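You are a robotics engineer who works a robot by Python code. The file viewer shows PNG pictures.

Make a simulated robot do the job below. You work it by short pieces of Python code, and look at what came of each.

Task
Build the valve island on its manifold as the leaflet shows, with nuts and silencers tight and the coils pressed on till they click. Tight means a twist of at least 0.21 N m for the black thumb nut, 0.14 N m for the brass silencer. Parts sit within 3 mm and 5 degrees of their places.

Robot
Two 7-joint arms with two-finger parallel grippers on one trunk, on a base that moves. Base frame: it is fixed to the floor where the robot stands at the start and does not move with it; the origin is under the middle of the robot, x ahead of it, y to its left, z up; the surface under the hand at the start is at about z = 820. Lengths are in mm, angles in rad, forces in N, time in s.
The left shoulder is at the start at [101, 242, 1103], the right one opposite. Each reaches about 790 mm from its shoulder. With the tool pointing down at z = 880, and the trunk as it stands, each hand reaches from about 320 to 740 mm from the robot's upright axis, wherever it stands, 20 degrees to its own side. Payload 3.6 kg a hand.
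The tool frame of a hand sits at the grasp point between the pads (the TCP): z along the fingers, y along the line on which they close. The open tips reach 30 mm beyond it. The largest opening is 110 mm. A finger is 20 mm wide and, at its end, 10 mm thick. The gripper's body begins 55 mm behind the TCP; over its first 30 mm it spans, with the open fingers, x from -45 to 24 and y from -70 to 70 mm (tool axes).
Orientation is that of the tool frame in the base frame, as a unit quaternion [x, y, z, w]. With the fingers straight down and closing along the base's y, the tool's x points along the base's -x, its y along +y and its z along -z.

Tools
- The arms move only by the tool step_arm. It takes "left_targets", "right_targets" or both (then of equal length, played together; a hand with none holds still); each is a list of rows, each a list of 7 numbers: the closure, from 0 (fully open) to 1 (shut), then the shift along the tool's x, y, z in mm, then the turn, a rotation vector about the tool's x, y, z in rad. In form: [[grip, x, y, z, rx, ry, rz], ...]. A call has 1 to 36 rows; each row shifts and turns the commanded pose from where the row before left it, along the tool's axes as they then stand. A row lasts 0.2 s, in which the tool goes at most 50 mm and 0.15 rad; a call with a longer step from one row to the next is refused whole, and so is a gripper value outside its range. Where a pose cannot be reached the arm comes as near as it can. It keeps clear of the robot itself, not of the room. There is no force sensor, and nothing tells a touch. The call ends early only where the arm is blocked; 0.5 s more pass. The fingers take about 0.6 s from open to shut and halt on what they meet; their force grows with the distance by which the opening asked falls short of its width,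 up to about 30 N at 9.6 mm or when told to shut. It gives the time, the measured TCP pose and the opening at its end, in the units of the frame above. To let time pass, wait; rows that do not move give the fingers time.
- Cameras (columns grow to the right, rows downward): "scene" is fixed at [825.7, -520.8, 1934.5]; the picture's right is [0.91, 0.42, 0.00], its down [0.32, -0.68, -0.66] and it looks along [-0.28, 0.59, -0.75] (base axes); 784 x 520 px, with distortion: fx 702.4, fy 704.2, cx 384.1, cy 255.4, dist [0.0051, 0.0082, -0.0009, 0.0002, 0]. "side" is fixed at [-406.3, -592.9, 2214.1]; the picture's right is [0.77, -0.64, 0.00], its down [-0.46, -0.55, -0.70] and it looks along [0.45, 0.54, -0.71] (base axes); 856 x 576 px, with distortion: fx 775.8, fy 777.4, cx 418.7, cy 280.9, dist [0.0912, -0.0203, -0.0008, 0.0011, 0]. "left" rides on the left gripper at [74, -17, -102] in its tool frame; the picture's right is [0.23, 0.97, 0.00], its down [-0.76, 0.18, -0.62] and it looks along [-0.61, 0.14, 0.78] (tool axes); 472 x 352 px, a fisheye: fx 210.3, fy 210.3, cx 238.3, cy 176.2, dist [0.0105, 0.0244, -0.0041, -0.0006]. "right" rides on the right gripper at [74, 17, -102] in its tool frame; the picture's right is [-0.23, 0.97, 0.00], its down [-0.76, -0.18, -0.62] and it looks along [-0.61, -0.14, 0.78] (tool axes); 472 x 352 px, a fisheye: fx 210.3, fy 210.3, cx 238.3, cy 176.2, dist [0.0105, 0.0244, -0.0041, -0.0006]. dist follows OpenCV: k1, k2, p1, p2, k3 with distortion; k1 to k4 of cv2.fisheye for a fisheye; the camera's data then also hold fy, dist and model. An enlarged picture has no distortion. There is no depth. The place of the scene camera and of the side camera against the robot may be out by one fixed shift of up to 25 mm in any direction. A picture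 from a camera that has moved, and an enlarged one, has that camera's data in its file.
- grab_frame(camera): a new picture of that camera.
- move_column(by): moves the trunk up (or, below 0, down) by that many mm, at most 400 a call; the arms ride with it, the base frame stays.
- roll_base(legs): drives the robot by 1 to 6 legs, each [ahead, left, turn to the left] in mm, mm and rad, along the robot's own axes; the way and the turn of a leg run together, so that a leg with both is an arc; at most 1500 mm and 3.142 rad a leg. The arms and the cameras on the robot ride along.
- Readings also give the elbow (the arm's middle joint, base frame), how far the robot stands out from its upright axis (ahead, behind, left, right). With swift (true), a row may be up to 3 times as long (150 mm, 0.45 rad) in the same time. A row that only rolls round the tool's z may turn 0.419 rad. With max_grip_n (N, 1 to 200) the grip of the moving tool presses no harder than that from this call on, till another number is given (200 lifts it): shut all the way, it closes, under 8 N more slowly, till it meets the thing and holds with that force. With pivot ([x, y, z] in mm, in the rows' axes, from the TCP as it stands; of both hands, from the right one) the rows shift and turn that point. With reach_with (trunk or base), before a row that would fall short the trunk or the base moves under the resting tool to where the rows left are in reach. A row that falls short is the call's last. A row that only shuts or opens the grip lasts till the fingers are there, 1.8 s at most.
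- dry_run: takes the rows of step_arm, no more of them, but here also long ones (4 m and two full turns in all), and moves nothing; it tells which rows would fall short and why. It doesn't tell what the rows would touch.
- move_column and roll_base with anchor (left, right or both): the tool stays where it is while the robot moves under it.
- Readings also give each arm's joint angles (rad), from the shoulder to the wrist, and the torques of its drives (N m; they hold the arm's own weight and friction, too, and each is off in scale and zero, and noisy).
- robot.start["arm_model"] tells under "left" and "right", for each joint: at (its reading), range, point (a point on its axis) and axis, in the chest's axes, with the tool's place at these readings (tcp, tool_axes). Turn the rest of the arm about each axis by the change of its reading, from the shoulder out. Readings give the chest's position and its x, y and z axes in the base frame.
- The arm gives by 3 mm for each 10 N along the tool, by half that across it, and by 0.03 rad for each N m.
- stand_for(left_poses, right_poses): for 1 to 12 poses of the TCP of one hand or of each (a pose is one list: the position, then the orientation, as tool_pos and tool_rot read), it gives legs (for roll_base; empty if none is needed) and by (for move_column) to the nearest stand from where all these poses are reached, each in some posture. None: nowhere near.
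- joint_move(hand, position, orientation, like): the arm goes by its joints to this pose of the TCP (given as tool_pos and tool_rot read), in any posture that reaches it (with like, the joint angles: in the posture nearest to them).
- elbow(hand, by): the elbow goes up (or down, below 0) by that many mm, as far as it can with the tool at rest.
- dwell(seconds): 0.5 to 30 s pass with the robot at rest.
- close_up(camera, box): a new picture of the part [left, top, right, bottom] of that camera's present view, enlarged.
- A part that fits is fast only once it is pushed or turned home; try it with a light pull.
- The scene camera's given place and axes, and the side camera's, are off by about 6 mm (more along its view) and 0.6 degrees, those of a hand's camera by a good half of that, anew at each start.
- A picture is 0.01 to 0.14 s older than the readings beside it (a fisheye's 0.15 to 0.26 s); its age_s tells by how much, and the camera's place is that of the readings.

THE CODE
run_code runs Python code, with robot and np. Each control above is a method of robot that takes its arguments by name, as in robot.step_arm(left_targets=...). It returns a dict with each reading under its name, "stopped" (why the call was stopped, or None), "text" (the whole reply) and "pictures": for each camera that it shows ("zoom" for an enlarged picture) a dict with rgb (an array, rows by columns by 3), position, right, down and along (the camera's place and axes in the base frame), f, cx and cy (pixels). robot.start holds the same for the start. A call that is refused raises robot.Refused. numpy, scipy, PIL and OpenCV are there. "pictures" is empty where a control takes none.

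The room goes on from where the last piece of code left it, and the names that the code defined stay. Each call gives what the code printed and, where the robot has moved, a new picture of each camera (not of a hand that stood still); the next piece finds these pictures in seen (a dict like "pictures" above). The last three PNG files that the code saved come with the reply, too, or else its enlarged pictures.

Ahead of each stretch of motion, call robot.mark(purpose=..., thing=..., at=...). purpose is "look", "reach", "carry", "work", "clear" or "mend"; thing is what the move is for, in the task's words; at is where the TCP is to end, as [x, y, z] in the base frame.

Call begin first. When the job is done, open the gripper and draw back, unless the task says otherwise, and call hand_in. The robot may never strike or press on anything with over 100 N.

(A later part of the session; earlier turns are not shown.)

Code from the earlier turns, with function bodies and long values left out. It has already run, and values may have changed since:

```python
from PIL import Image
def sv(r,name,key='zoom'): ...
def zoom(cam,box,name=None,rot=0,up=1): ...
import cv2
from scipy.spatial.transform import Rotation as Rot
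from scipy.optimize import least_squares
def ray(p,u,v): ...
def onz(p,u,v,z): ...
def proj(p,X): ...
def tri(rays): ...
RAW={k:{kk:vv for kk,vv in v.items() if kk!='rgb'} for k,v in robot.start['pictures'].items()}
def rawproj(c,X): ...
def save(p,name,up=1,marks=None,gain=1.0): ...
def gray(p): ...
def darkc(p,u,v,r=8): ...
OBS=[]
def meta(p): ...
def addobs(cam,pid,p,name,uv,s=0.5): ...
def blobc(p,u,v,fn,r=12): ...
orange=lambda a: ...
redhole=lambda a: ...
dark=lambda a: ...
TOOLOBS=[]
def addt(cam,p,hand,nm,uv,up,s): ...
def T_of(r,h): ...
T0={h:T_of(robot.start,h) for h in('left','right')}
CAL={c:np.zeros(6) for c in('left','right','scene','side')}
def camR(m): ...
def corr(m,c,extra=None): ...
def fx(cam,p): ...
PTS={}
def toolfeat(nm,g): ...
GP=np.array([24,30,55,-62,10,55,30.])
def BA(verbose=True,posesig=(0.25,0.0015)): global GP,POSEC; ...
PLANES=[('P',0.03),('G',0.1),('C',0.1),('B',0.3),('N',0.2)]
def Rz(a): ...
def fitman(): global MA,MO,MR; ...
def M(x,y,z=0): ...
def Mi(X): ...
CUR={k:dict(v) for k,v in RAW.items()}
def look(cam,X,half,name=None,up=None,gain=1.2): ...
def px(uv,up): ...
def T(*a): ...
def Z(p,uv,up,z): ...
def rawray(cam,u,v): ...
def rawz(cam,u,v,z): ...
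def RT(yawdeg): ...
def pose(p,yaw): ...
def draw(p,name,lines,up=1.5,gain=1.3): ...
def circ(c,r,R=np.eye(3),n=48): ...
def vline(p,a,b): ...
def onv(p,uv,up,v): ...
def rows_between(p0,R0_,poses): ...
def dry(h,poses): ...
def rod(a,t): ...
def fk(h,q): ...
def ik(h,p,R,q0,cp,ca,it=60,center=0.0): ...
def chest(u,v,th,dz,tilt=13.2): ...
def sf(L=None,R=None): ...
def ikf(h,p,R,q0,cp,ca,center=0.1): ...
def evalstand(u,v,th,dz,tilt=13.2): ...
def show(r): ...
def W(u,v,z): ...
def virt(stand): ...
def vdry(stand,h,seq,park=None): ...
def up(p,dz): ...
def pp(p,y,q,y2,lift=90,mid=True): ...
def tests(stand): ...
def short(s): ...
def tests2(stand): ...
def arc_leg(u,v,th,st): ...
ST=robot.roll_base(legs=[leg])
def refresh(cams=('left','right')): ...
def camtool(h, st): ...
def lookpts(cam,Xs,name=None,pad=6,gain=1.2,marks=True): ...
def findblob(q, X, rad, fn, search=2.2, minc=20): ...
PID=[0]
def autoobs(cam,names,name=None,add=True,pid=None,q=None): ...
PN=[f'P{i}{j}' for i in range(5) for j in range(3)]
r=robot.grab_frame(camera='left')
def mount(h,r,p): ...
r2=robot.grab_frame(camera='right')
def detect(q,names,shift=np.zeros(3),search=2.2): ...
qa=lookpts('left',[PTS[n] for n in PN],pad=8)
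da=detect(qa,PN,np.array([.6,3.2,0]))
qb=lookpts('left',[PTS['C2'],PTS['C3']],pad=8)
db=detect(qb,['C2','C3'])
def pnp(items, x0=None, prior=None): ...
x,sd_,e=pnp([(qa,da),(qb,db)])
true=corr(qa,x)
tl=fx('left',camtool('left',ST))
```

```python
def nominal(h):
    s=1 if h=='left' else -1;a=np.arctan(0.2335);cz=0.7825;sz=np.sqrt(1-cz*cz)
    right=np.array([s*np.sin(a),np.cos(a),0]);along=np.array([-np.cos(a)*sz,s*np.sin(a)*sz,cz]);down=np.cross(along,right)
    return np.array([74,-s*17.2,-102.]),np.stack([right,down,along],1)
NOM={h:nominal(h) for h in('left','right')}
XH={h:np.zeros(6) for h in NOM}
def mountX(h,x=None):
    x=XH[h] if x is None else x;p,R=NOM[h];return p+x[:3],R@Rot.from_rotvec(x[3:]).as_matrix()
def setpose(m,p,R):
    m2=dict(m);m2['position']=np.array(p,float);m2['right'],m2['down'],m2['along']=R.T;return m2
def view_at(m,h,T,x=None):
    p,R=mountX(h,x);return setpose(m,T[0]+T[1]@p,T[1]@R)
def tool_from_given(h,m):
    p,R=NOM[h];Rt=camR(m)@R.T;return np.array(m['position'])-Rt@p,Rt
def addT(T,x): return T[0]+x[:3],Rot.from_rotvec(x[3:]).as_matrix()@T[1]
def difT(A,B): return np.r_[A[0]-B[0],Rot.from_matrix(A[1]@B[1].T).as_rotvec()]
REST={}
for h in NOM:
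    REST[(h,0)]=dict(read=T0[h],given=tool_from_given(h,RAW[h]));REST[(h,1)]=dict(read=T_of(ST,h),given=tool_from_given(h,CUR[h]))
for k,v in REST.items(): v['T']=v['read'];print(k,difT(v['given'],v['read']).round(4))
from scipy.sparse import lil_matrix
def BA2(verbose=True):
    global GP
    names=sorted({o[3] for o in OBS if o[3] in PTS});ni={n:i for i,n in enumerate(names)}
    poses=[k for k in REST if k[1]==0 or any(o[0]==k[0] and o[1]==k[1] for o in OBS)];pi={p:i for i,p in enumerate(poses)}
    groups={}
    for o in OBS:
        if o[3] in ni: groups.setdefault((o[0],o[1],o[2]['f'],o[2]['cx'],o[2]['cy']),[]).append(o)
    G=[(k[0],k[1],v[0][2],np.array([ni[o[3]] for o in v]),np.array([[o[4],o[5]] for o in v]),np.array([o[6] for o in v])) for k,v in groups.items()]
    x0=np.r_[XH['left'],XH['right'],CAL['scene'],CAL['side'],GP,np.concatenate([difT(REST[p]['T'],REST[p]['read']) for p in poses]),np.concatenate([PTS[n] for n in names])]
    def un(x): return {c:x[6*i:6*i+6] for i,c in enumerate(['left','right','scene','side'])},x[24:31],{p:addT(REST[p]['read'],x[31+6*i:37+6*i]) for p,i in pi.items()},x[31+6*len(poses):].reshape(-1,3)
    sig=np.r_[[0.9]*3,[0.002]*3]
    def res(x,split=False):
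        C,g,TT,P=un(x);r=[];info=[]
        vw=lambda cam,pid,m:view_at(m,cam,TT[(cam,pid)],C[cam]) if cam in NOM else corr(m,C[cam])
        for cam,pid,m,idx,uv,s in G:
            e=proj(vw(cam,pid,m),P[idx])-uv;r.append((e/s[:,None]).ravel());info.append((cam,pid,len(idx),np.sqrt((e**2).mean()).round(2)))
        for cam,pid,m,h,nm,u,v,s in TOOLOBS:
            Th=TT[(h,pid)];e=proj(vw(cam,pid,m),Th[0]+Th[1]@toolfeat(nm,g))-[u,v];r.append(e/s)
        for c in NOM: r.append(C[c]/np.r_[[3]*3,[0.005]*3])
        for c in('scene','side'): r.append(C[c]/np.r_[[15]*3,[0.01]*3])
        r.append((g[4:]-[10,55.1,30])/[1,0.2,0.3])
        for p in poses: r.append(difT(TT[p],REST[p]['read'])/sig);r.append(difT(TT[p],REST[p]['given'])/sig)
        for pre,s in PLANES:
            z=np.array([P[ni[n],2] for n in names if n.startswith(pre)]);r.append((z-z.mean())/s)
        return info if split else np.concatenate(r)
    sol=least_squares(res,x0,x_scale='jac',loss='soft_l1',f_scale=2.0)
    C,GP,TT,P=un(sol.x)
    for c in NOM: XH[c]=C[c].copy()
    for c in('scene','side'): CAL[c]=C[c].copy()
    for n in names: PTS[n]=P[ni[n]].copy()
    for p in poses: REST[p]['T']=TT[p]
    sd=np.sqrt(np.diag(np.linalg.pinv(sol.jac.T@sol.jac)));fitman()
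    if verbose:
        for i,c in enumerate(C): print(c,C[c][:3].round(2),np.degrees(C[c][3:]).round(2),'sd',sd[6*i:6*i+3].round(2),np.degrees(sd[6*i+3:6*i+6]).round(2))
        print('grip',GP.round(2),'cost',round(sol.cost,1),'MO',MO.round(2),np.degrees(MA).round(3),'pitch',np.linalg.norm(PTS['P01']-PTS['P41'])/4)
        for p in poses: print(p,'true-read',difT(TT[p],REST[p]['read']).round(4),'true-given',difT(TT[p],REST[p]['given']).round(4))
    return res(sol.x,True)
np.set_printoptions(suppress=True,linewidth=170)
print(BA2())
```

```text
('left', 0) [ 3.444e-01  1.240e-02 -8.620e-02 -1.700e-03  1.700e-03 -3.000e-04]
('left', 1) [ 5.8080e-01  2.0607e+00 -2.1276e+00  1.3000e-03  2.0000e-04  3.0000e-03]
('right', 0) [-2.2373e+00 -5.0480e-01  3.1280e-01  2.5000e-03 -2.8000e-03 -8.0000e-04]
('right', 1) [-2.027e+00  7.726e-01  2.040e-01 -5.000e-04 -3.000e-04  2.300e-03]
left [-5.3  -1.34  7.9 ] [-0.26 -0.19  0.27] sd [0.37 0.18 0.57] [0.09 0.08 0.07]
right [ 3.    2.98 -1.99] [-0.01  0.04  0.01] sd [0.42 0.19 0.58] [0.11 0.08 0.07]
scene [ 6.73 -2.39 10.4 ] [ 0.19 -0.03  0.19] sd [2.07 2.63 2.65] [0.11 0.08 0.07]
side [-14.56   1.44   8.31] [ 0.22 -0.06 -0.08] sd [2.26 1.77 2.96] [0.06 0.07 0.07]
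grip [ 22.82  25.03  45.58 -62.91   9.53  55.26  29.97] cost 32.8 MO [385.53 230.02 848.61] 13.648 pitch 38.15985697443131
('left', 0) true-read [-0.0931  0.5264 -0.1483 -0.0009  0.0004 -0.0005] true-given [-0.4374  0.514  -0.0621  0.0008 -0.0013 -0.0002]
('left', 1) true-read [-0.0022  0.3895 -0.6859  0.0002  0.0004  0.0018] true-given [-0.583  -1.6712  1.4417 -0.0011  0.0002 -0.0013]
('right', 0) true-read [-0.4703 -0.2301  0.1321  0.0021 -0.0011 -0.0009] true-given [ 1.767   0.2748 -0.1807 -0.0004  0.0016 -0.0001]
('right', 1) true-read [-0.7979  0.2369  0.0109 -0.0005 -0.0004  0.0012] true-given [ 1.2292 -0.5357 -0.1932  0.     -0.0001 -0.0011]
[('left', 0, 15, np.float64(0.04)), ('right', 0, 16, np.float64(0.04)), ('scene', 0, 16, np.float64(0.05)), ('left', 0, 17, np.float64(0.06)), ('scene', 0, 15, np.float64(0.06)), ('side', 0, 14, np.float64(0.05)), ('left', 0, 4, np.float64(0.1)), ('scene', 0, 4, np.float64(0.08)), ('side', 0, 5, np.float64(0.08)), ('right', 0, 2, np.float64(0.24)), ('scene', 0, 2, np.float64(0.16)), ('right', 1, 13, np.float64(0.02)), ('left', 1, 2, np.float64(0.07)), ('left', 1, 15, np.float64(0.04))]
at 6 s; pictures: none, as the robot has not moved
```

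```python
import inspect
# scale prior: station pitch 38
_ls=least_squares
def BA3(verbose=True):
    global least_squares
    names=sorted({o[3] for o in OBS if o[3] in PTS});n=len(names)
    i0,i4=names.index('P01'),names.index('P41')
    def ls(f,x0,**k):
        def g(x):
            P=x[-3*n:].reshape(-1,3);return np.r_[f(x),(np.linalg.norm(P[i0]-P[i4])-152)/0.03]
        return _ls(g,x0,**k)
    least_squares=ls
    try: return BA2(verbose)
    finally: least_squares=_ls
BA3()
TT={h:REST[(h,1)]['T'] for h in NOM}      # best estimate of true tool pose now
def V(cam,p,T=None): 
    q=view_at(p,cam,TT[cam] if T is None else T) if cam in NOM else corr(p,CAL[cam]);q['raw']=p;q['cam']=cam;return q
def fx(cam,p): return V(cam,p)
from scipy.ndimage import map_coordinates,gaussian_filter1d
def rect_o(L,Wd,step=1.5,skip=1.5):
    P=[];N=[]
    for s in(1,-1):
        for x in np.arange(-L/2+skip,L/2-skip+.01,step): P.append([x,s*Wd/2]);N.append([0,s])
        for y in np.arange(-Wd/2+skip,Wd/2-skip+.01,step/2): P.append([s*L/2,y]);N.append([s,0])
    return np.array(P,float),np.array(N,float)
def circ_o(cx,cy,r,n=24,hole=False):
    t=np.arange(n)*2*np.pi/n;N=np.stack([np.cos(t),np.sin(t)],1);return N*r+[cx,cy],(-N if hole else N)
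def prism_edges(o,z0,z1,camL,mode='sil',hole=None):
    # returns points and tangents (object frame) of the occluding contour, or of the top rim
    P,N=o;vis=((camL[:2]-P)*N).sum(1)>0
    z=np.where(vis,z0,z1) if mode=='sil' else np.full(len(P),z1)
    X=np.c_[P,z];Tn=np.c_[-N[:,1],N[:,0],0*z];keep=np.ones(len(P),bool)
    if mode=='far': keep=~vis
    if mode=='near': keep=vis
    if hole is not None and mode=='sil':
        top=X[:,:2]+(camL[:2]-X[:,:2])*((z1-z)/(camL[2]-z))[:,None]
        keep=~vis|(np.linalg.norm(top-hole[:2],axis=1)<hole[2]-.3)
    return X[keep],Tn[keep]
def gasket_edges(camL):
    E=[prism_edges(rect_o(76,22),-2.5,0,camL)]
    for x,r in((-28,3.85),(28,3.85),(-13,3),(0,3),(13,3)): E.append(prism_edges(circ_o(x,0,r,24,True),-2.5,0,camL,hole=np.array([x,0,r])))
    return np.concatenate([e[0] for e in E]),np.concatenate([e[1] for e in E])
def finger_mask(q,Xw,T,w):
    # True where a world point is hidden by this hand's fingers or body
    o=(np.array(q['position'])-T[0])@T[1];X=(Xw-T[0])@T[1];hid=np.zeros(len(X),bool)
    boxes=[([-11,w/2+.3,-56],[11,w/2+11,30.3]),([-11,-w/2-11,-56],[11,-w/2-.3,30.3]),([-13,w/2+.3,-56],[13,w/2+16,8]),([-13,-w/2-16,-56],[13,-w/2-.3,8]),([-45,-62,-90],[24.5,62,-54])]
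    for lo,hi in boxes:
        d=X-o;d=np.where(np.abs(d)<1e-9,1e-9,d);t1=(np.array(lo)-o)/d;t2=(np.array(hi)-o)/d
        a=np.minimum(t1,t2).max(1);b=np.maximum(t1,t2).min(1);hid|=(a<b)&(a<1.002)&(b>0)
    return hid
def edgefit(views,edges,pose0,prior,searches=(2.0,1.0,0.5,0.35),minG=6,feat=None,mask=None,name=None,up=2):
    # pose0=(p,R); prior: 6 sigmas in the object's own axes
    prior=np.array(prior,float);x=np.zeros(6)
    ps=lambda x:(pose0[0]+pose0[1]@x[:3],pose0[1]@Rot.from_rotvec(x[3:]).as_matrix())
    ims=[(np.asarray(q['rgb']).astype(np.float32) if feat is None else feat(np.asarray(q['rgb']).astype(np.float32))[...,None]) for q in views]
    for S in searches:
        p,R=ps(x);data=[]
        for q,im in zip(views,ims):
            X,Tn=edges((np.array(q['position'])-p)@R);Xw=X@R.T+p
            if mask is not None: k=~mask(q,Xw);X,Tn,Xw=X[k],Tn[k],Xw[k]
            uv=proj(q,Xw);t=proj(q,Xw+.2*Tn@R.T)-uv;t/=np.linalg.norm(t,axis=1)[:,None];n=np.c_[-t[:,1],t[:,0]]
            sc=q['f']/np.median((Xw-q['position'])@np.array(q['along']));Sp=max(S*sc,2.0)
            s=np.arange(-Sp-3,Sp+3.01,.25);UV=uv[:,None]+n[:,None]*s[None,:,None]
            ok=(UV.min((1,2))>1)&(UV[...,0].max(1)<im.shape[1]-2)&(UV[...,1].max(1)<im.shape[0]-2)
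            pr=np.stack([sum(map_coordinates(im[...,c],[UV[...,1]+k*t[:,1:2],UV[...,0]+k*t[:,0:1]],order=1,mode='nearest') for k in(-1,0,1))/3 for c in range(im.shape[2])],-1)
            g=np.linalg.norm(gaussian_filter1d(pr,3,axis=1,order=1),axis=2)*4
            gw=g*np.exp(-.5*(s/Sp)**2*1.2);gw[:,np.abs(s)>Sp]=0
            pk=(g>=np.roll(g,1,1))&(g>=np.roll(g,-1,1));gw*=pk;k=gw.argmax(1);i=np.arange(len(k));k=np.clip(k,1,len(s)-2)
            a,b,c=g[i,k-1],g[i,k],g[i,k+1];off=s[k]+.25*np.clip(.5*(a-c)/(a-2*b+c-1e-9),-1,1);ok&=gw[i,k]>minG*.5
            data.append((q,X[ok],uv[ok]+n[ok]*off[ok,None],n[ok],sc))
        def f(x):
            p,R=ps(x);return np.concatenate([((proj(q,X@R.T+p)-m)*n).sum(1)/max(0.35,0.08*sc,S*sc*.15) for q,X,m,n,sc in data]+[x/prior])
        sol=_ls(f,x,x_scale=[1,1,1,.02,.02,.02],loss='cauchy',f_scale=1.5);x=sol.x
    p,R=ps(x);sd=np.sqrt(np.diag(np.linalg.inv(sol.jac.T@sol.jac)));r=f(x)[:-6]
    if name:
        for nm,(q,X,m,n,sc) in zip([name] if isinstance(name,str) else name,data):
            u_=up if q['cam'] in NOM else 1.5
            im=np.ascontiguousarray(cv2.resize(np.clip(np.asarray(q['rgb']).astype(np.float32)*1.3,0,255).astype(np.uint8),None,fx=u_,fy=u_,interpolation=cv2.INTER_CUBIC))
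            for u,v in (proj(q,X@R.T+p)+.5)*u_-.5: cv2.circle(im,(int(round(u*16)),int(round(v*16))),20,(0,255,255),-1,cv2.LINE_AA,4)
            Image.fromarray(im).save(nm)
    return (p,R),dict(sd=sd.round(3),n=len(r),inl=round(float((np.abs(r)<2).mean()),2),dx=x.round(3))
def boxpts(P,L,Wd,z0,z1): return np.array([[x,y,z] for x in(-L/2,L/2) for y in(-Wd/2,Wd/2) for z in(z0,z1)])@P[1].T+P[0]
def yawof(R): return np.degrees(np.arctan2(R[1,0],R[0,0]))
GK=[]
for i in range(5):
    dd=PTS[f'G{i}3']-PTS[f'G{i}1'];P=(PTS[f'G{i}2']-[0,0,.5],Rz(np.arctan2(dd[1],dd[0])))
    vs_=[lookpts(c,boxpts(P,84,30,-3,0),pad=3) for c in(('left','side','scene') if i<3 else ('left','side'))]
    P,inf=edgefit(vs_,gasket_edges,P,[2,2,2,1e-4,1e-4,.03],name=['a.png','b.png','c.png'] if i==0 else None);GK.append(P);print(i,P[0].round(2),round(yawof(P[1]),2),inf)
```

```text
left [-5.33 -1.31  7.96] [-0.25 -0.2   0.26] sd [0.37 0.18 0.56] [0.09 0.08 0.07]
right [ 2.95  2.95 -1.92] [-0.    0.05  0.01] sd [0.42 0.19 0.57] [0.11 0.08 0.07]
scene [ 6.53 -3.12 13.38] [ 0.19 -0.03  0.19] sd [2.07 2.61 2.19] [0.11 0.08 0.07]
side [-14.16   1.26  12.41] [ 0.22 -0.07 -0.09] sd [2.24 1.76 2.11] [0.06 0.07 0.07]
grip [ 22.84  24.99  45.52 -62.89   9.52  55.24  29.96] cost 34.7 MO [385.47 230.15 849.57] 13.648 pitch 38.0013335910452
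('left', 0) true-read [ 0.0862  0.1523 -0.0876 -0.0008  0.0003 -0.0004] true-given [-0.2581  0.1399 -0.0014  0.0009 -0.0014 -0.0001]
('left', 1) true-read [-0.167  -0.1418 -0.6617  0.      0.0006  0.0017] true-given [-0.7478 -2.2025  1.4659 -0.0012  0.0004 -0.0013]
('right', 0) true-read [-0.4781  0.3576  0.1408  0.0019 -0.0013 -0.001 ] true-given [ 1.7592  0.8625 -0.1719 -0.0006  0.0015 -0.0002]
('right', 1) true-read [-0.8292  0.3984 -0.0683 -0.0003 -0.0003  0.0012] true-given [ 1.1978 -0.3742 -0.2723  0.0002 -0.0001 -0.0011]
0 [451.6  612.69 833.35] 107.25 {'sd': array([0.012, 0.008, 0.014, 0.   , 0.   , 0.   ]), 'n': 691, 'inl': 0.82, 'dx': array([ 0.316, -0.377,  0.081,  0.   ,  0.   , -0.001])}
1 [495.6  626.19 833.45] 107.26 {'sd': array([0.01 , 0.008, 0.013, 0.   , 0.   , 0.   ]), 'n': 724, 'inl': 0.89, 'dx': array([ 0.197, -0.293,  0.185,  0.   ,  0.   ,  0.001])}
2 [539.67 639.9  833.39] 107.23 {'sd': array([0.011, 0.009, 0.014, 0.   , 0.   , 0.   ]), 'n': 700, 'inl': 0.83, 'dx': array([ 0.24 , -0.405,  0.118,  0.   ,  0.   , -0.003])}
3 [583.82 653.56 833.19] 107.26 {'sd': array([0.011, 0.018, 0.022, 0.   , 0.   , 0.   ]), 'n': 478, 'inl': 0.95, 'dx': array([ 0.216, -0.462, -0.077,  0.   ,  0.   ,  0.004])}
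4 [628.1  667.29 832.98] 107.26 {'sd': array([0.015, 0.02 , 0.026, 0.   , 0.   , 0.   ]), 'n': 470, 'inl': 0.96, 'dx': array([ 0.268, -0.811, -0.283,  0.   ,  0.   , -0.   ])}
at 6 s; pictures: a.png, b.png, c.png
```

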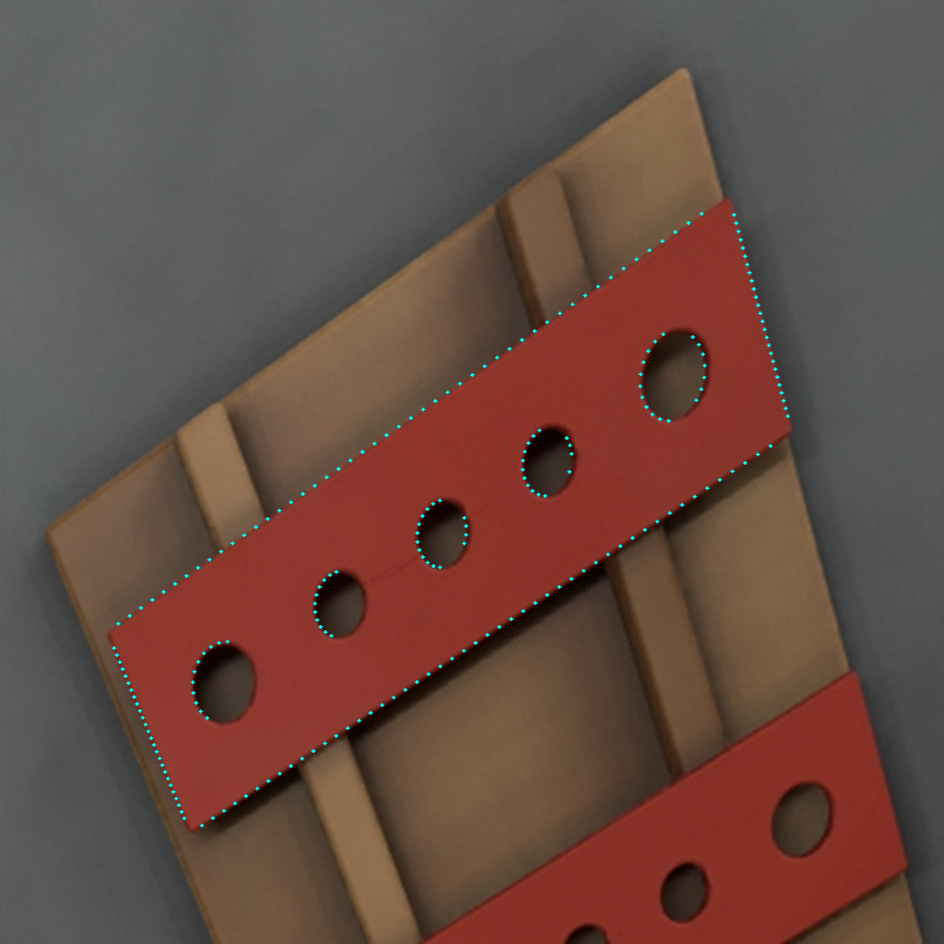

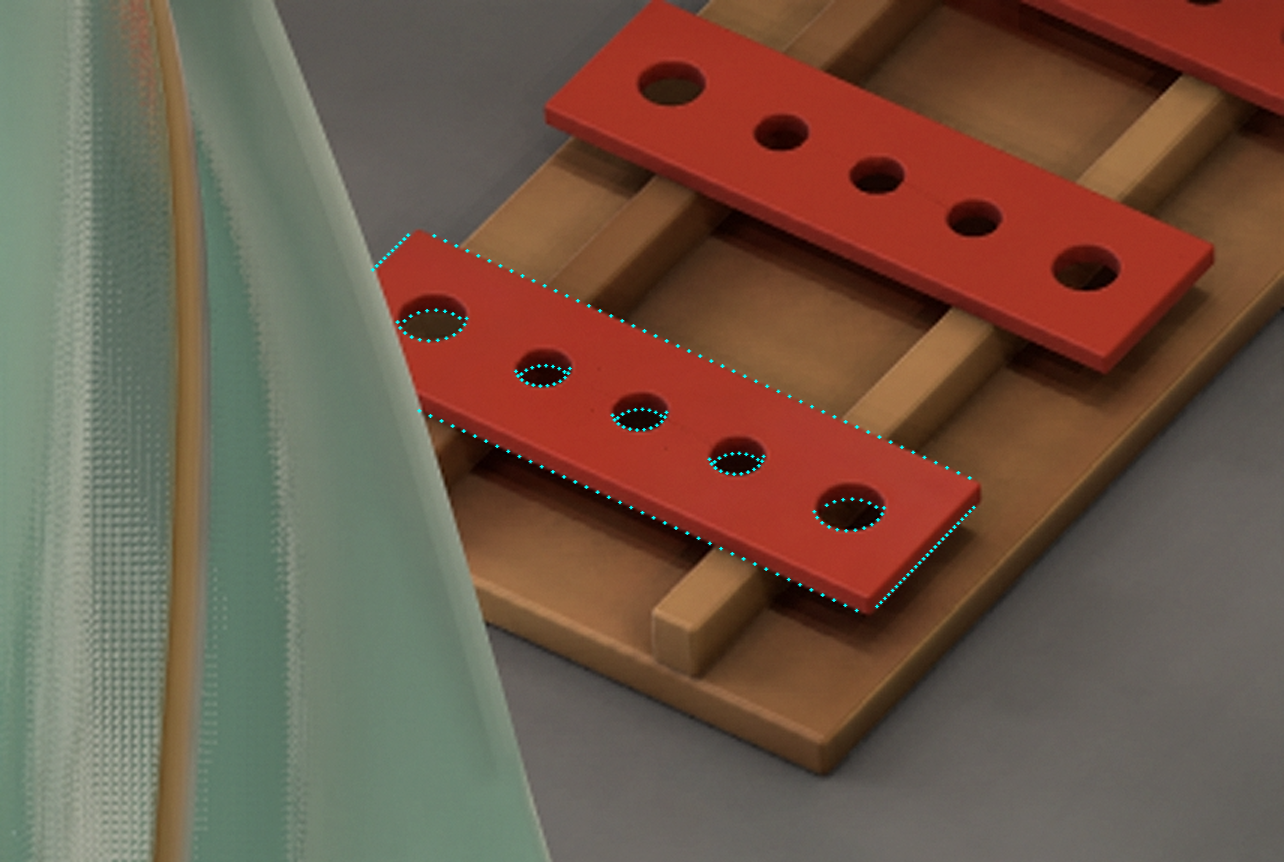

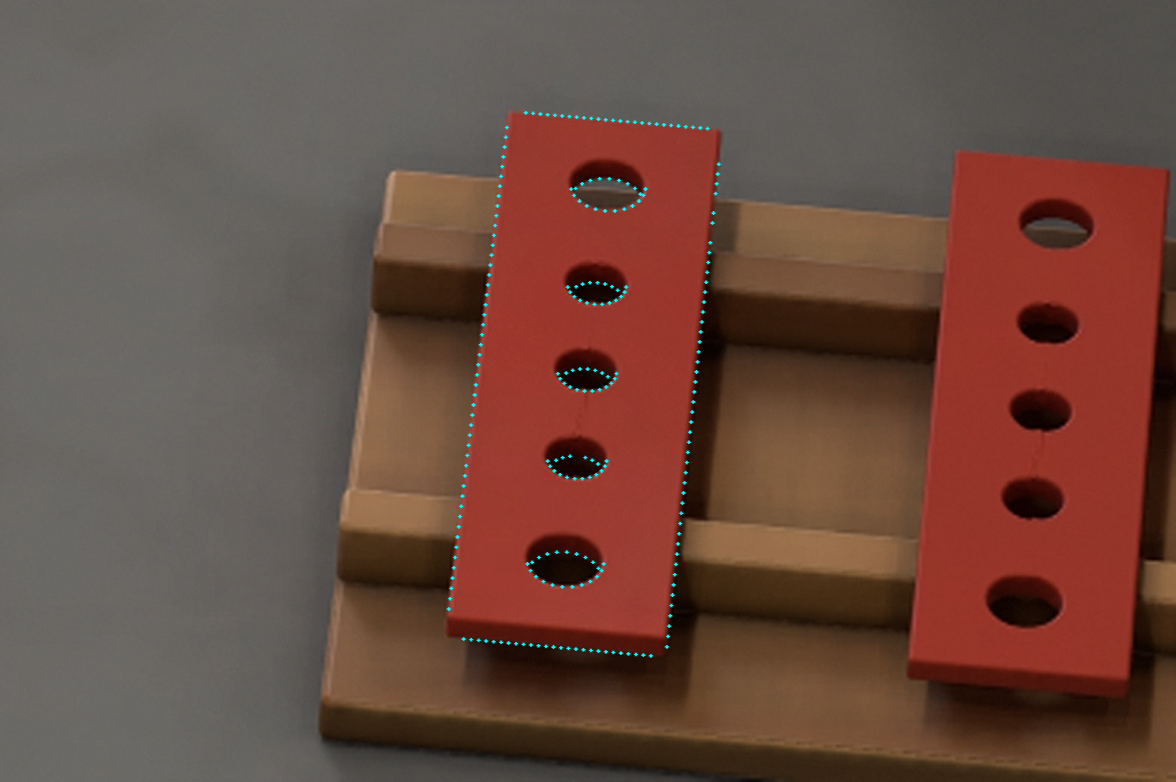

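```python
CMD={h:[TT[h][0].copy(),TT[h][1].copy()] for h in NOM};GW={'left':110.,'right':110.}
def gcl(w): return float(np.clip(1-w/110,0,1))
def wp(p,R=None,w=None,v=48,b=0): 
    return dict(p=np.array(p,float),R=(RT(R) if np.isscalar(R) else R),w=w,v=v,b=b)
def path(start,w0,wps,v0=10,v1=6,acc=14,wmax=0.145):
    """smooth rows through waypoints; returns list of (width,p,R)"""
    P=[np.array(start[0],float)];Rs=[start[1]];Ws=[w0];Vs=[0];Bs=[0]
    for k in wps: P.append(k['p']);Rs.append(Rs[-1] if k['R'] is None else k['R']);Ws.append(Ws[-1] if k['w'] is None else k['w']);Vs.append(k['v']);Bs.append(k['b'])
    n=len(P)-1;rv=[Rot.from_matrix(Rs[i+1]@Rs[i].T).as_rotvec() for i in range(n)]
    Ls=[max(np.linalg.norm(P[i+1]-P[i]),np.linalg.norm(rv[i])*100,1e-6) for i in range(n)];S=np.r_[0,np.cumsum(Ls)]
    s=np.linspace(0,S[-1],1500)
    # weights along each segment, corners rounded by parabolas
    def ramp(x,b): return np.maximum(x,0) if b<=0 else np.where(x<-b,0,np.where(x>b,x,(x+b)**2/(4*b)))
    Bs=[min(Bs[i],Ls[i-1]*.95,Ls[i]*.95) if 0<i<n else 0 for i in range(n+1)]
    Fq=np.array([(ramp(s-S[i],Bs[i])-ramp(s-S[i+1],Bs[i+1]))/Ls[i] for i in range(n)])
    pos=P[0]+Fq.T@np.diff(P,axis=0);wd=np.interp(s,S,Ws)
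    Rr=Rot.from_matrix(np.repeat(Rs[0][None],len(s),0))
    for i in range(n): Rr=Rot.from_rotvec(Fq[i][:,None]*rv[i])*Rr
    dp=np.linalg.norm(np.diff(pos,axis=0),axis=1);da=(Rr[1:]*Rr[:-1].inv()).magnitude();ds=np.maximum(dp,da*48/wmax*.6)+1e-9
    vm=np.array(Vs,float)[np.clip(np.searchsorted(S,s[1:]-1e-9),1,n)]
    v=np.minimum(ds/np.maximum(dp/vm,da/wmax+1e-12),60);v[0]=min(v[0],v0);v[-1]=min(v[-1],v1)
    for i in range(1,len(v)): v[i]=min(v[i],np.sqrt(v[i-1]**2+2*acc*ds[i]))
    for i in range(len(v)-2,-1,-1): v[i]=min(v[i],np.sqrt(v[i+1]**2+2*acc*ds[i]))
    t=np.r_[0,np.cumsum(ds/v)];N=max(1,int(np.ceil(t[-1]-.02)));out=[]
    for k in range(1,N+1):
        f=np.interp(t[-1]*k/N,t,np.arange(len(s)));i=min(int(f),len(s)-2);a=f-i
        out.append((float(wd[i]*(1-a)+wd[i+1]*a),pos[i]*(1-a)+pos[i+1]*a,(Rot.from_rotvec((Rr[i+1]*Rr[i].inv()).as_rotvec()*a)*Rr[i]).as_matrix()))
    return out
class Seq:
    def __init__(s,h): s.h=h;s.L=[];s.p,s.R=CMD[h][0].copy(),CMD[h][1].copy();s.w=GW[h]
    def go(s,*wps,**k):
        s.L+=path((s.p,s.R),s.w,list(wps),**k);s.w,s.p,s.R=s.L[-1];return s
    def grip(s,w): s.w=w;s.L.append((w,s.p,s.R));return s
    def wait(s,n=1): s.L+=[(s.w,s.p,s.R)]*n;return s
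    def rows(s,n=None):
        L=s.L+[s.L[-1]]*((n or len(s.L))-len(s.L));return rows_between(*CMD[s.h],[(gcl(w),p,R) for w,p,R in L])
LOG=[]
def check(*seqs):
    n=max(len(s.L) for s in seqs);r=robot.dry_run(**{s.h+'_targets':s.rows(n)[:36] for s in seqs});return n,r['text']
def run(*seqs,force=False,quiet=False,**kw):
    global ST
    n,txt=check(*seqs)
    if not txt.startswith('every') and not force: raise RuntimeError(txt)
    assert n<=36,n
    ST=robot.step_arm(**{s.h+'_targets':s.rows(n) for s in seqs},**kw);PID[0]+=1
    for s in seqs:
        h=s.h;CMD[h]=[s.p.copy(),s.R.copy()];GW[h]=s.w;rd=T_of(ST,h);TT[h]=rd
        if h in ST['pictures']: CUR[h]=meta(ST['pictures'][h])
        else: refresh([h])
        gv=tool_from_given(h,CUR[h]);REST[(h,PID[0])]=dict(read=rd,given=gv,T=rd);TT[h]=addT(rd,difT(gv,rd)*.35)
        LOG.append(dict(h=h,pid=PID[0],cmd=(s.p.copy(),s.R.copy()),read=rd,given=gv,q=ST[h+'_joint angles'],tq=ST[h+'_joint torques'],elb=ST[h+'_elbow']))
        if not quiet:
            print(h,n,'rows t',ST['time'],'uvz',(Mi(s.p)+[0,0,MO[2]]).round(1),'read-cmd',difT(rd,CMD[h])[:3].round(1),np.degrees(difT(rd,CMD[h])[3:]).round(2),'given-cmd',difT(gv,CMD[h])[:3].round(1),'w',ST[h+'_grip_width'])
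            print('   q',np.round(ST[h+'_joint angles'],2),'tq',np.round(ST[h+'_joint torques'],2),'elb',(Mi(ST[h+'_elbow'])+[0,0,MO[2]]).round(0))
    if ST['stopped']: print('STOPPED',ST['stopped'],ST['text']);raise RuntimeError('stopped')
    return ST
my=np.degrees(MA);ym=my-180
gy=107.25-180
g0=GK[0][0].copy();ZG=833.4-2.5-2.0+30     # tips 2 mm under the gasket
sL=Seq('left').go(wp([g0[0],g0[1],ZG+60],gy,36,b=45),wp([g0[0],g0[1],ZG+14],gy,36,v=25))
sR=Seq('right').go(wp(W(-50,-320,1060),-15))
print(check(sL,sR))
robot.mark(purpose='reach',thing='first gasket',at=[g0[0],g0[1],ZG])
run(sL,sR);print(ST['pictures'].keys())
```

```text
(9, 'every row is in reach')
left 9 rows t 8.7 uvz [154.5 356.1 872.9] read-cmd [-1.4  0.3  0. ] [-0.09  0.07 -0.16] given-cmd [-0.5  0.7 -1.2] w 36.2
   q [ 0.22  1.57 -1.06  1.92  1.4  -0.87 -0.09] tq [ 3.95 13.99  5.01  1.2  -0.14 -0.03  0.04] elb [  59.  520. 1282.]
right 9 rows t 8.7 uvz [ -50. -320. 1060.] read-cmd [-0.2 -1.  -0.1] [-0.03 -0.23 -0.17] given-cmd [-0.7 -1.8 -0.5] w 110.0
   q [ 1.82  0.56 -2.01  1.6  -1.83  1.45 -2.74] tq [15.75 -0.56  7.07 -1.37 -0.08  0.02  0.02] elb [-319. -375. 1344.]
dict_keys([])
at 9 s; pictures: scene, right, left, side
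```

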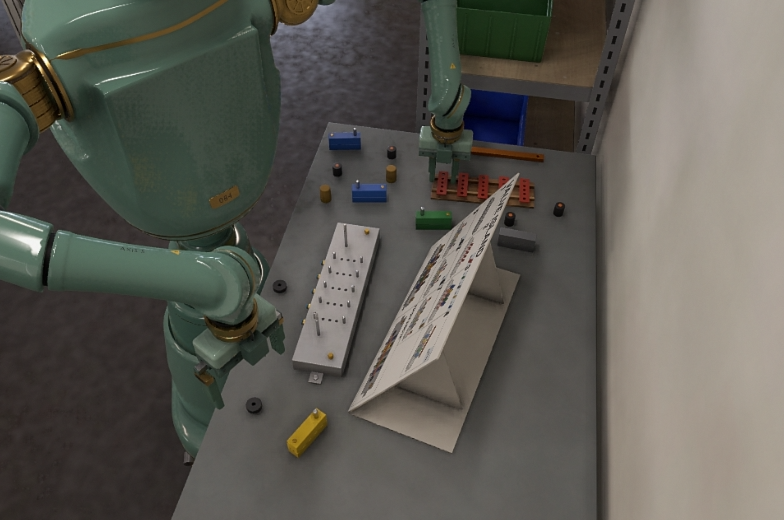

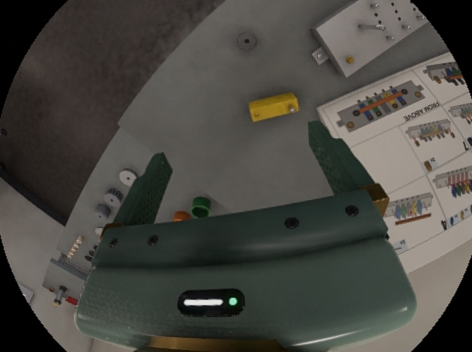

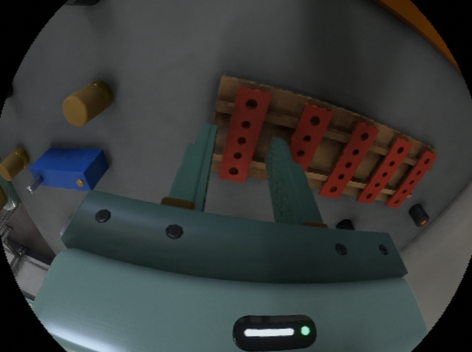

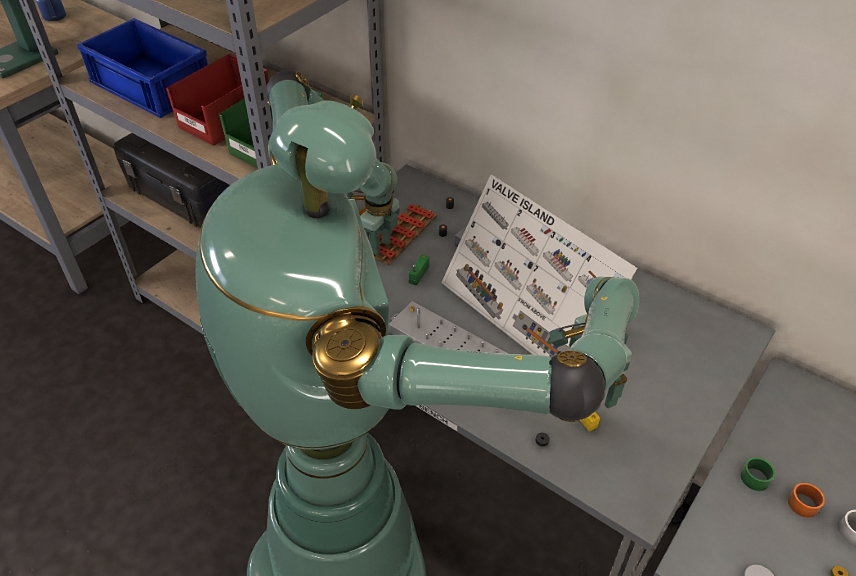

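```python
p=zoom('side',[505,205,600,290]);save(p,'a.png',1.5)
def rel(T,P): return (P[0]-T[0])@T[1],T[1].T@P[1]
def comp(T,Q): return T[0]+T[1]@Q[0],T[1]@Q[1]
def inv(T): return -T[0]@T[1],T[1].T
def fm(h): return lambda q,Xw:finger_mask(q,Xw,TT[h],ST[h+'_grip_width']) if q['cam']==h else np.zeros(len(Xw),bool)
redf=lambda a:255*(a[...,0]-a[...,1])/(a.sum(-1)+30)
def relstr(Q): return 'pos %s ypr %s'%(Q[0].round(2),Rot.from_matrix(Q[1]@np.diag([1,-1,-1.])).as_euler('ZYX',degrees=True).round(2))
q=lookpts('left',boxpts(GK[0],84,30,-3,0),pad=3)
P,inf=edgefit([q],gasket_edges,GK[0],[3,3,3,.01,.01,.03],searches=(2.5,1.5,.7,.4,.3),feat=redf,minG=3,mask=fm('left'),name='b.png');print(inf)
print('gasket in tool',relstr(rel(TT['left'],P)),' expected from cmd',relstr(rel(CMD['left'],GK[0])))
Tt=comp(GK[0],inv(rel(TT['left'],P)));print('true-cmd',difT(Tt,CMD['left']).round(4))
T_=TT['left'];w=ST['left_grip_width']
tips=np.array([[x,y,30] for x in(-9.5,9.5) for y in(-w/2,w/2)])@T_[1].T+T_[0]
q2=lookpts('left',tips,'c.png',pad=14,gain=1.6)
```

```text
{'sd': array([0.043, 0.02 , 0.108, 0.004, 0.002, 0.001]), 'n': 254, 'inl': 0.76, 'dx': array([-1.194,  0.802,  2.542,  0.004, -0.011, -0.001])}
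gasket in tool pos [-1.89  0.17 36.6 ] ypr [-0.18  0.7   0.17]  expected from cmd pos [ 0.    0.   39.55] ypr [-0. -0.  0.]
true-cmd [-0.9545  2.1464 -2.9788 -0.0108 -0.0064 -0.003 ]
at 9 s; pictures: a.png, b.png, c.png
```

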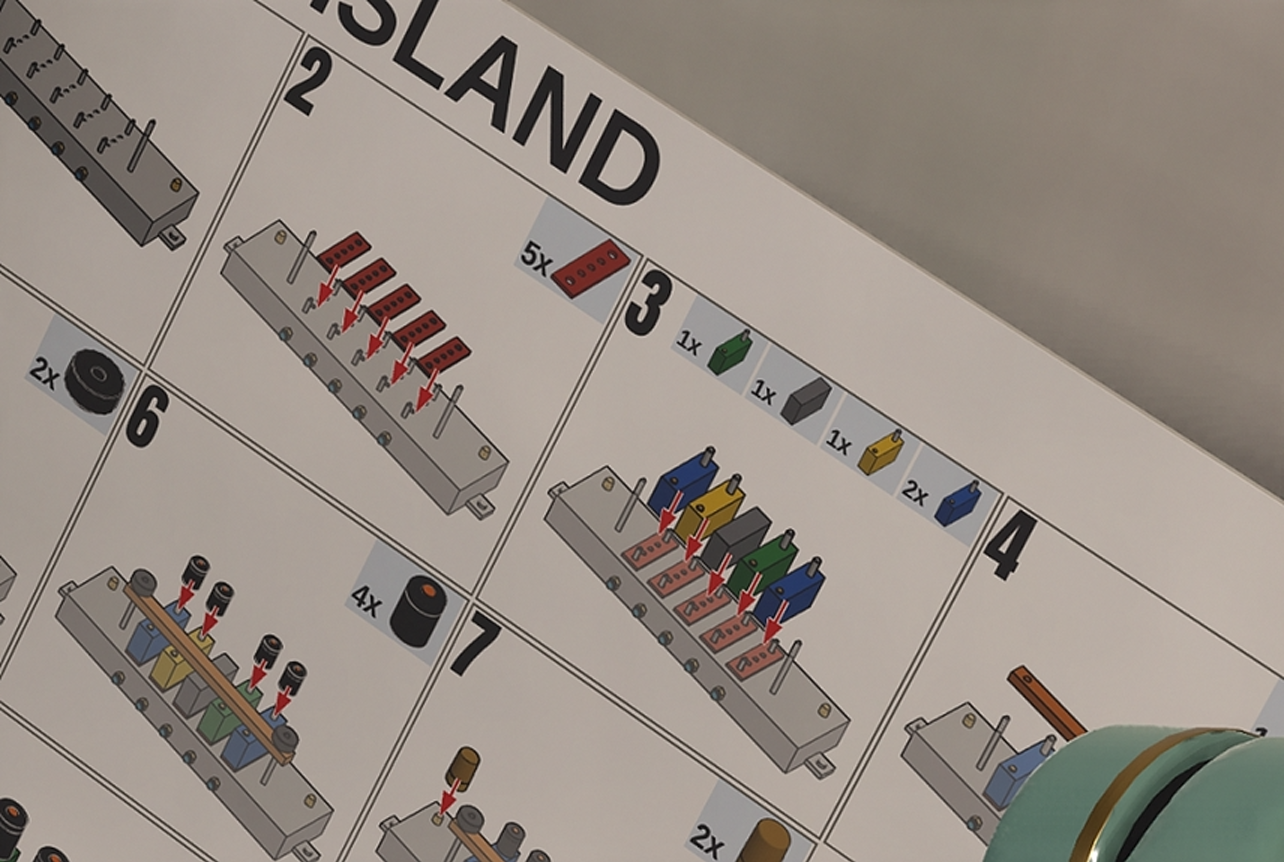

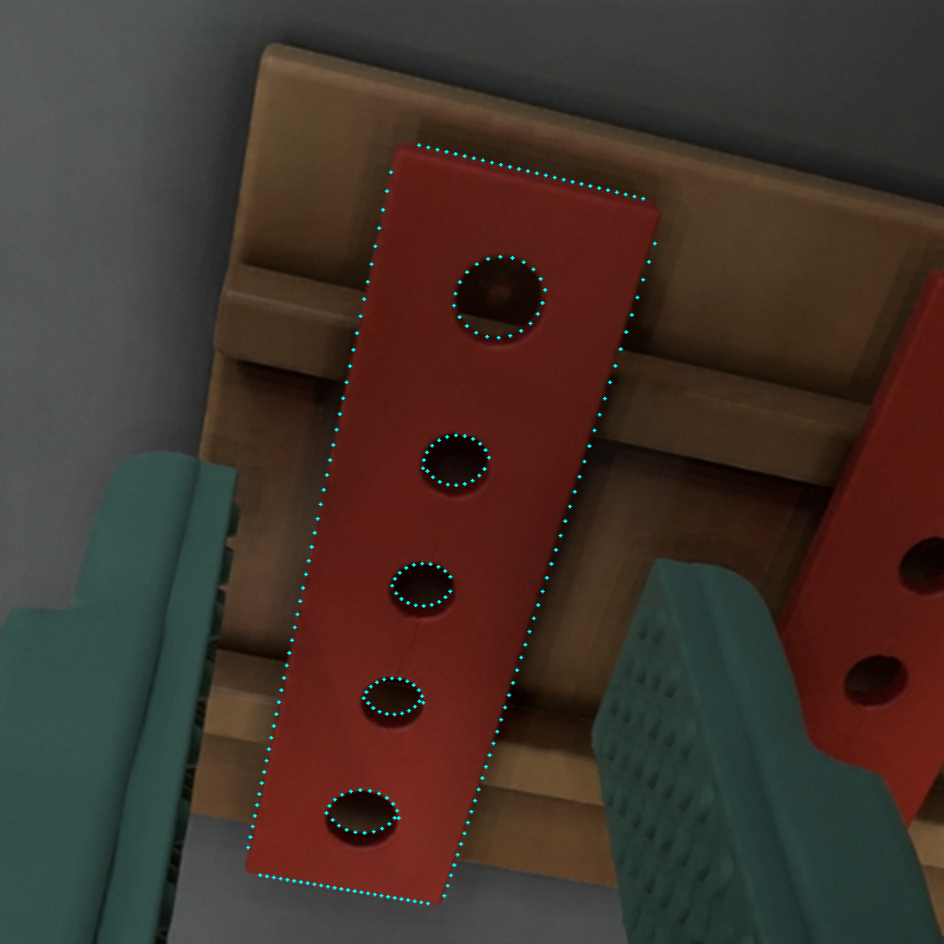

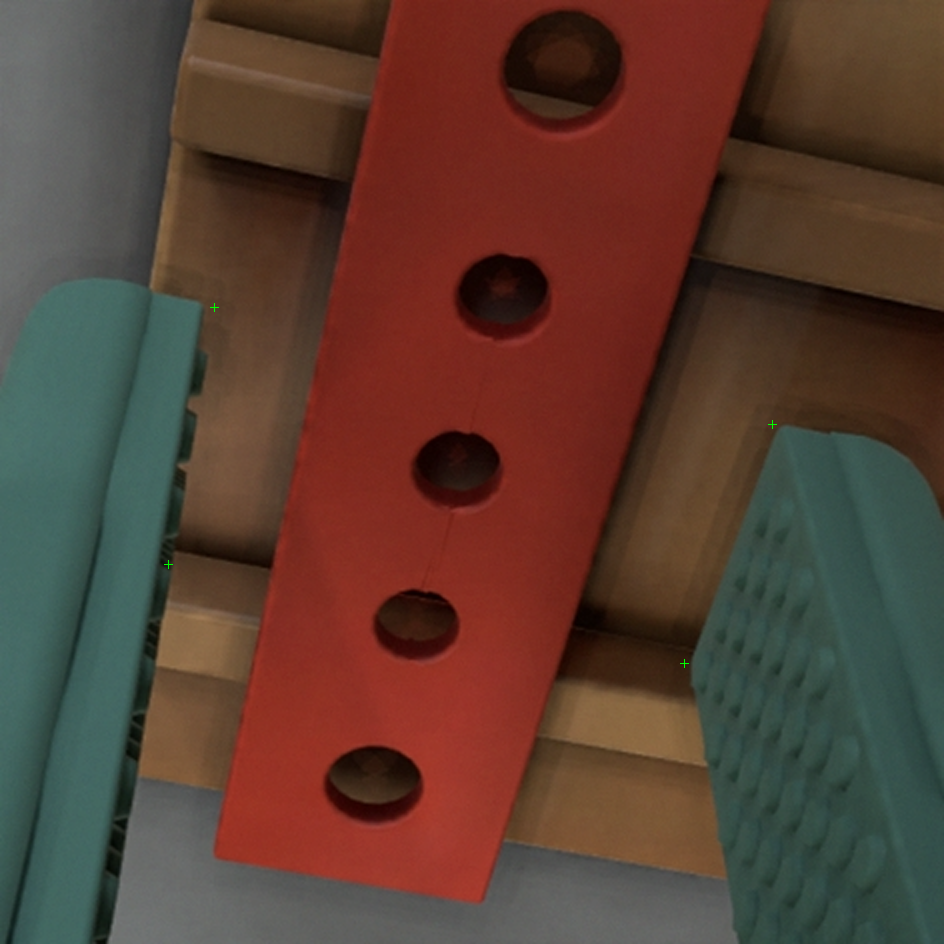

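```python
for ft,nm in((None,'rgb'),(lambda a:a[...,0]-a[...,1],'r-g')):
    P2_,inf=edgefit([q],gasket_edges,P,[3,3,3,.004,.004,.03],searches=(.7,.4,.3,.3),feat=ft,minG=2,mask=fm('left'),name='b.png');print(nm,inf,relstr(rel(TT['left'],P2_)))
Tc=CMD['left']
tips=np.array([[x,y,30] for x in(-9.5,9.5) for y in(-w/2-.7,w/2+.7)])@Tc[1].T+Tc[0]
qs=lookpts('scene',tips,'a.png',pad=8,gain=1.6);qd=lookpts('side',tips,'c.png',pad=8,gain=1.6)
```

```text
rgb {'sd': array([0.037, 0.016, 0.087, 0.003, 0.001, 0.001]), 'n': 252, 'inl': 0.92, 'dx': array([-0.484, -0.083, -1.203, -0.001,  0.017, -0.001])} pos [-2.35  0.25 37.81] ypr [-0.13 -0.28  0.11]
r-g {'sd': array([0.034, 0.015, 0.079, 0.003, 0.001, 0.   ]), 'n': 250, 'inl': 0.94, 'dx': array([-0.459, -0.088, -1.1  , -0.002,  0.016, -0.001])} pos [-2.33  0.26 37.7 ] ypr [-0.12 -0.19  0.08]
at 9 s; pictures: b.png, a.png, c.png
```

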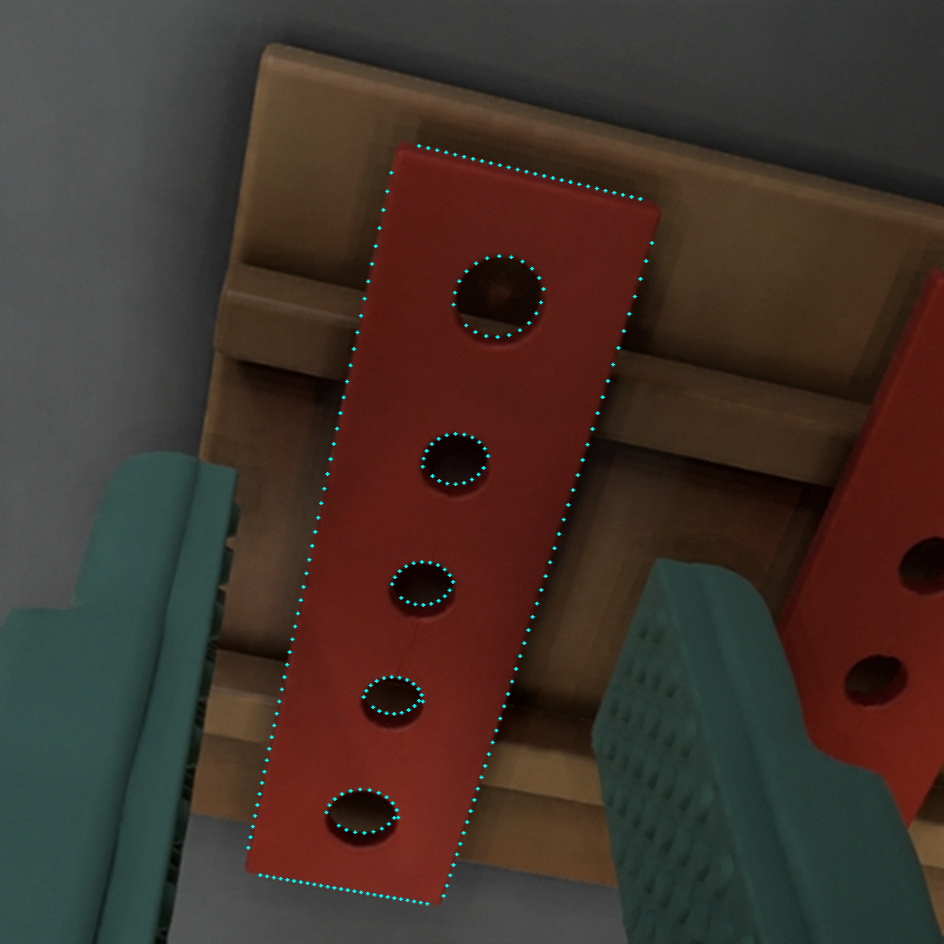

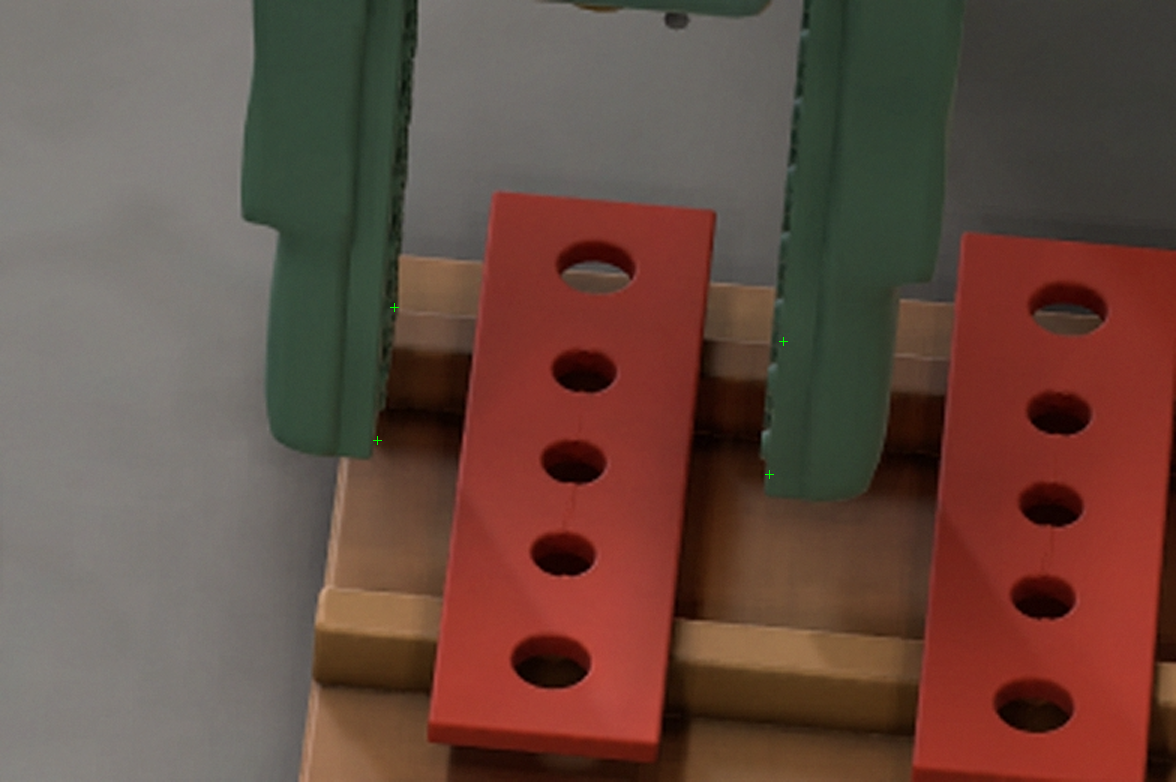

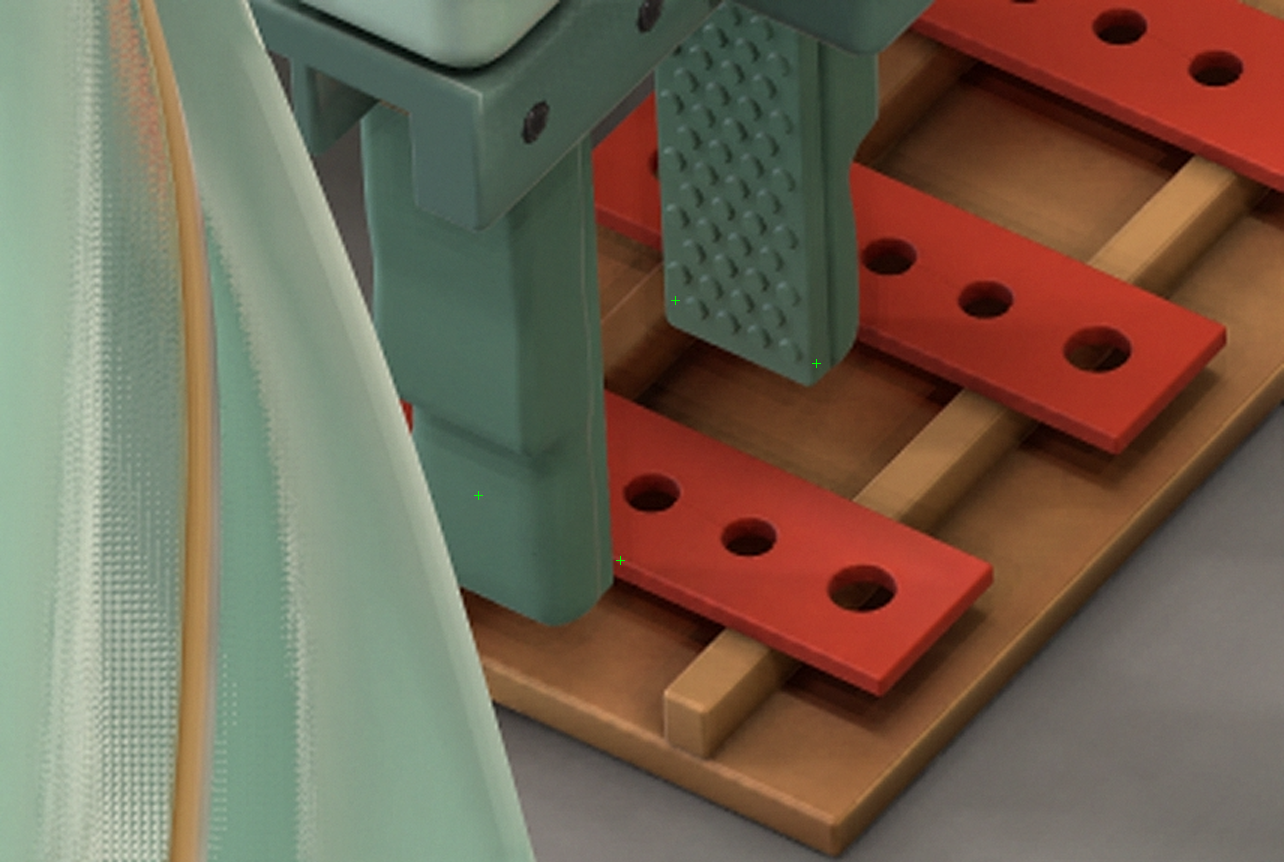

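```python
A=T((qs,(766,494),1.5),(qd,(806,386),1.5));B=T((qs,(372,457),1.5),(qd,(613,583),1.5))
print(((A-Tc[0])@Tc[1]).round(2),((B-Tc[0])@Tc[1]).round(2), A.round(2),B.round(2))
for nm,qq in(('scene',qs),('side',qd)):
    Pq,inf=edgefit([qq],gasket_edges,GK[0],[2,2,1e-3,1e-4,1e-4,.03],mask=lambda q,Xw:finger_mask(q,Xw,TT['left'],36));print(nm,inf)
print(ST['chest position'],ST['robot x, y, heading'],ST['left_tool_pos'])
```

```text
[-8.09 18.67 33.95] [ -8.7  -19.3   33.29] [471.83 610.5  838.95] [435.75 598.66 839.61]
scene {'sd': array([0.015, 0.01 , 0.001, 0.   , 0.   , 0.   ]), 'n': 244, 'inl': 0.94, 'dx': array([ 0.042,  0.101, -0.   ,  0.   ,  0.   , -0.001])}
side {'sd': array([0.015, 0.022, 0.001, 0.   , 0.   , 0.001]), 'n': 141, 'inl': 0.99, 'dx': array([-0.153,  0.03 , -0.   ,  0.   ,  0.   ,  0.002])}
[55.7, 261.5, 1305.6] [32.5, 271.0, -0.425] [450.2, 613.0, 872.9]
at 9 s; pictures: none, as the robot has not moved
```

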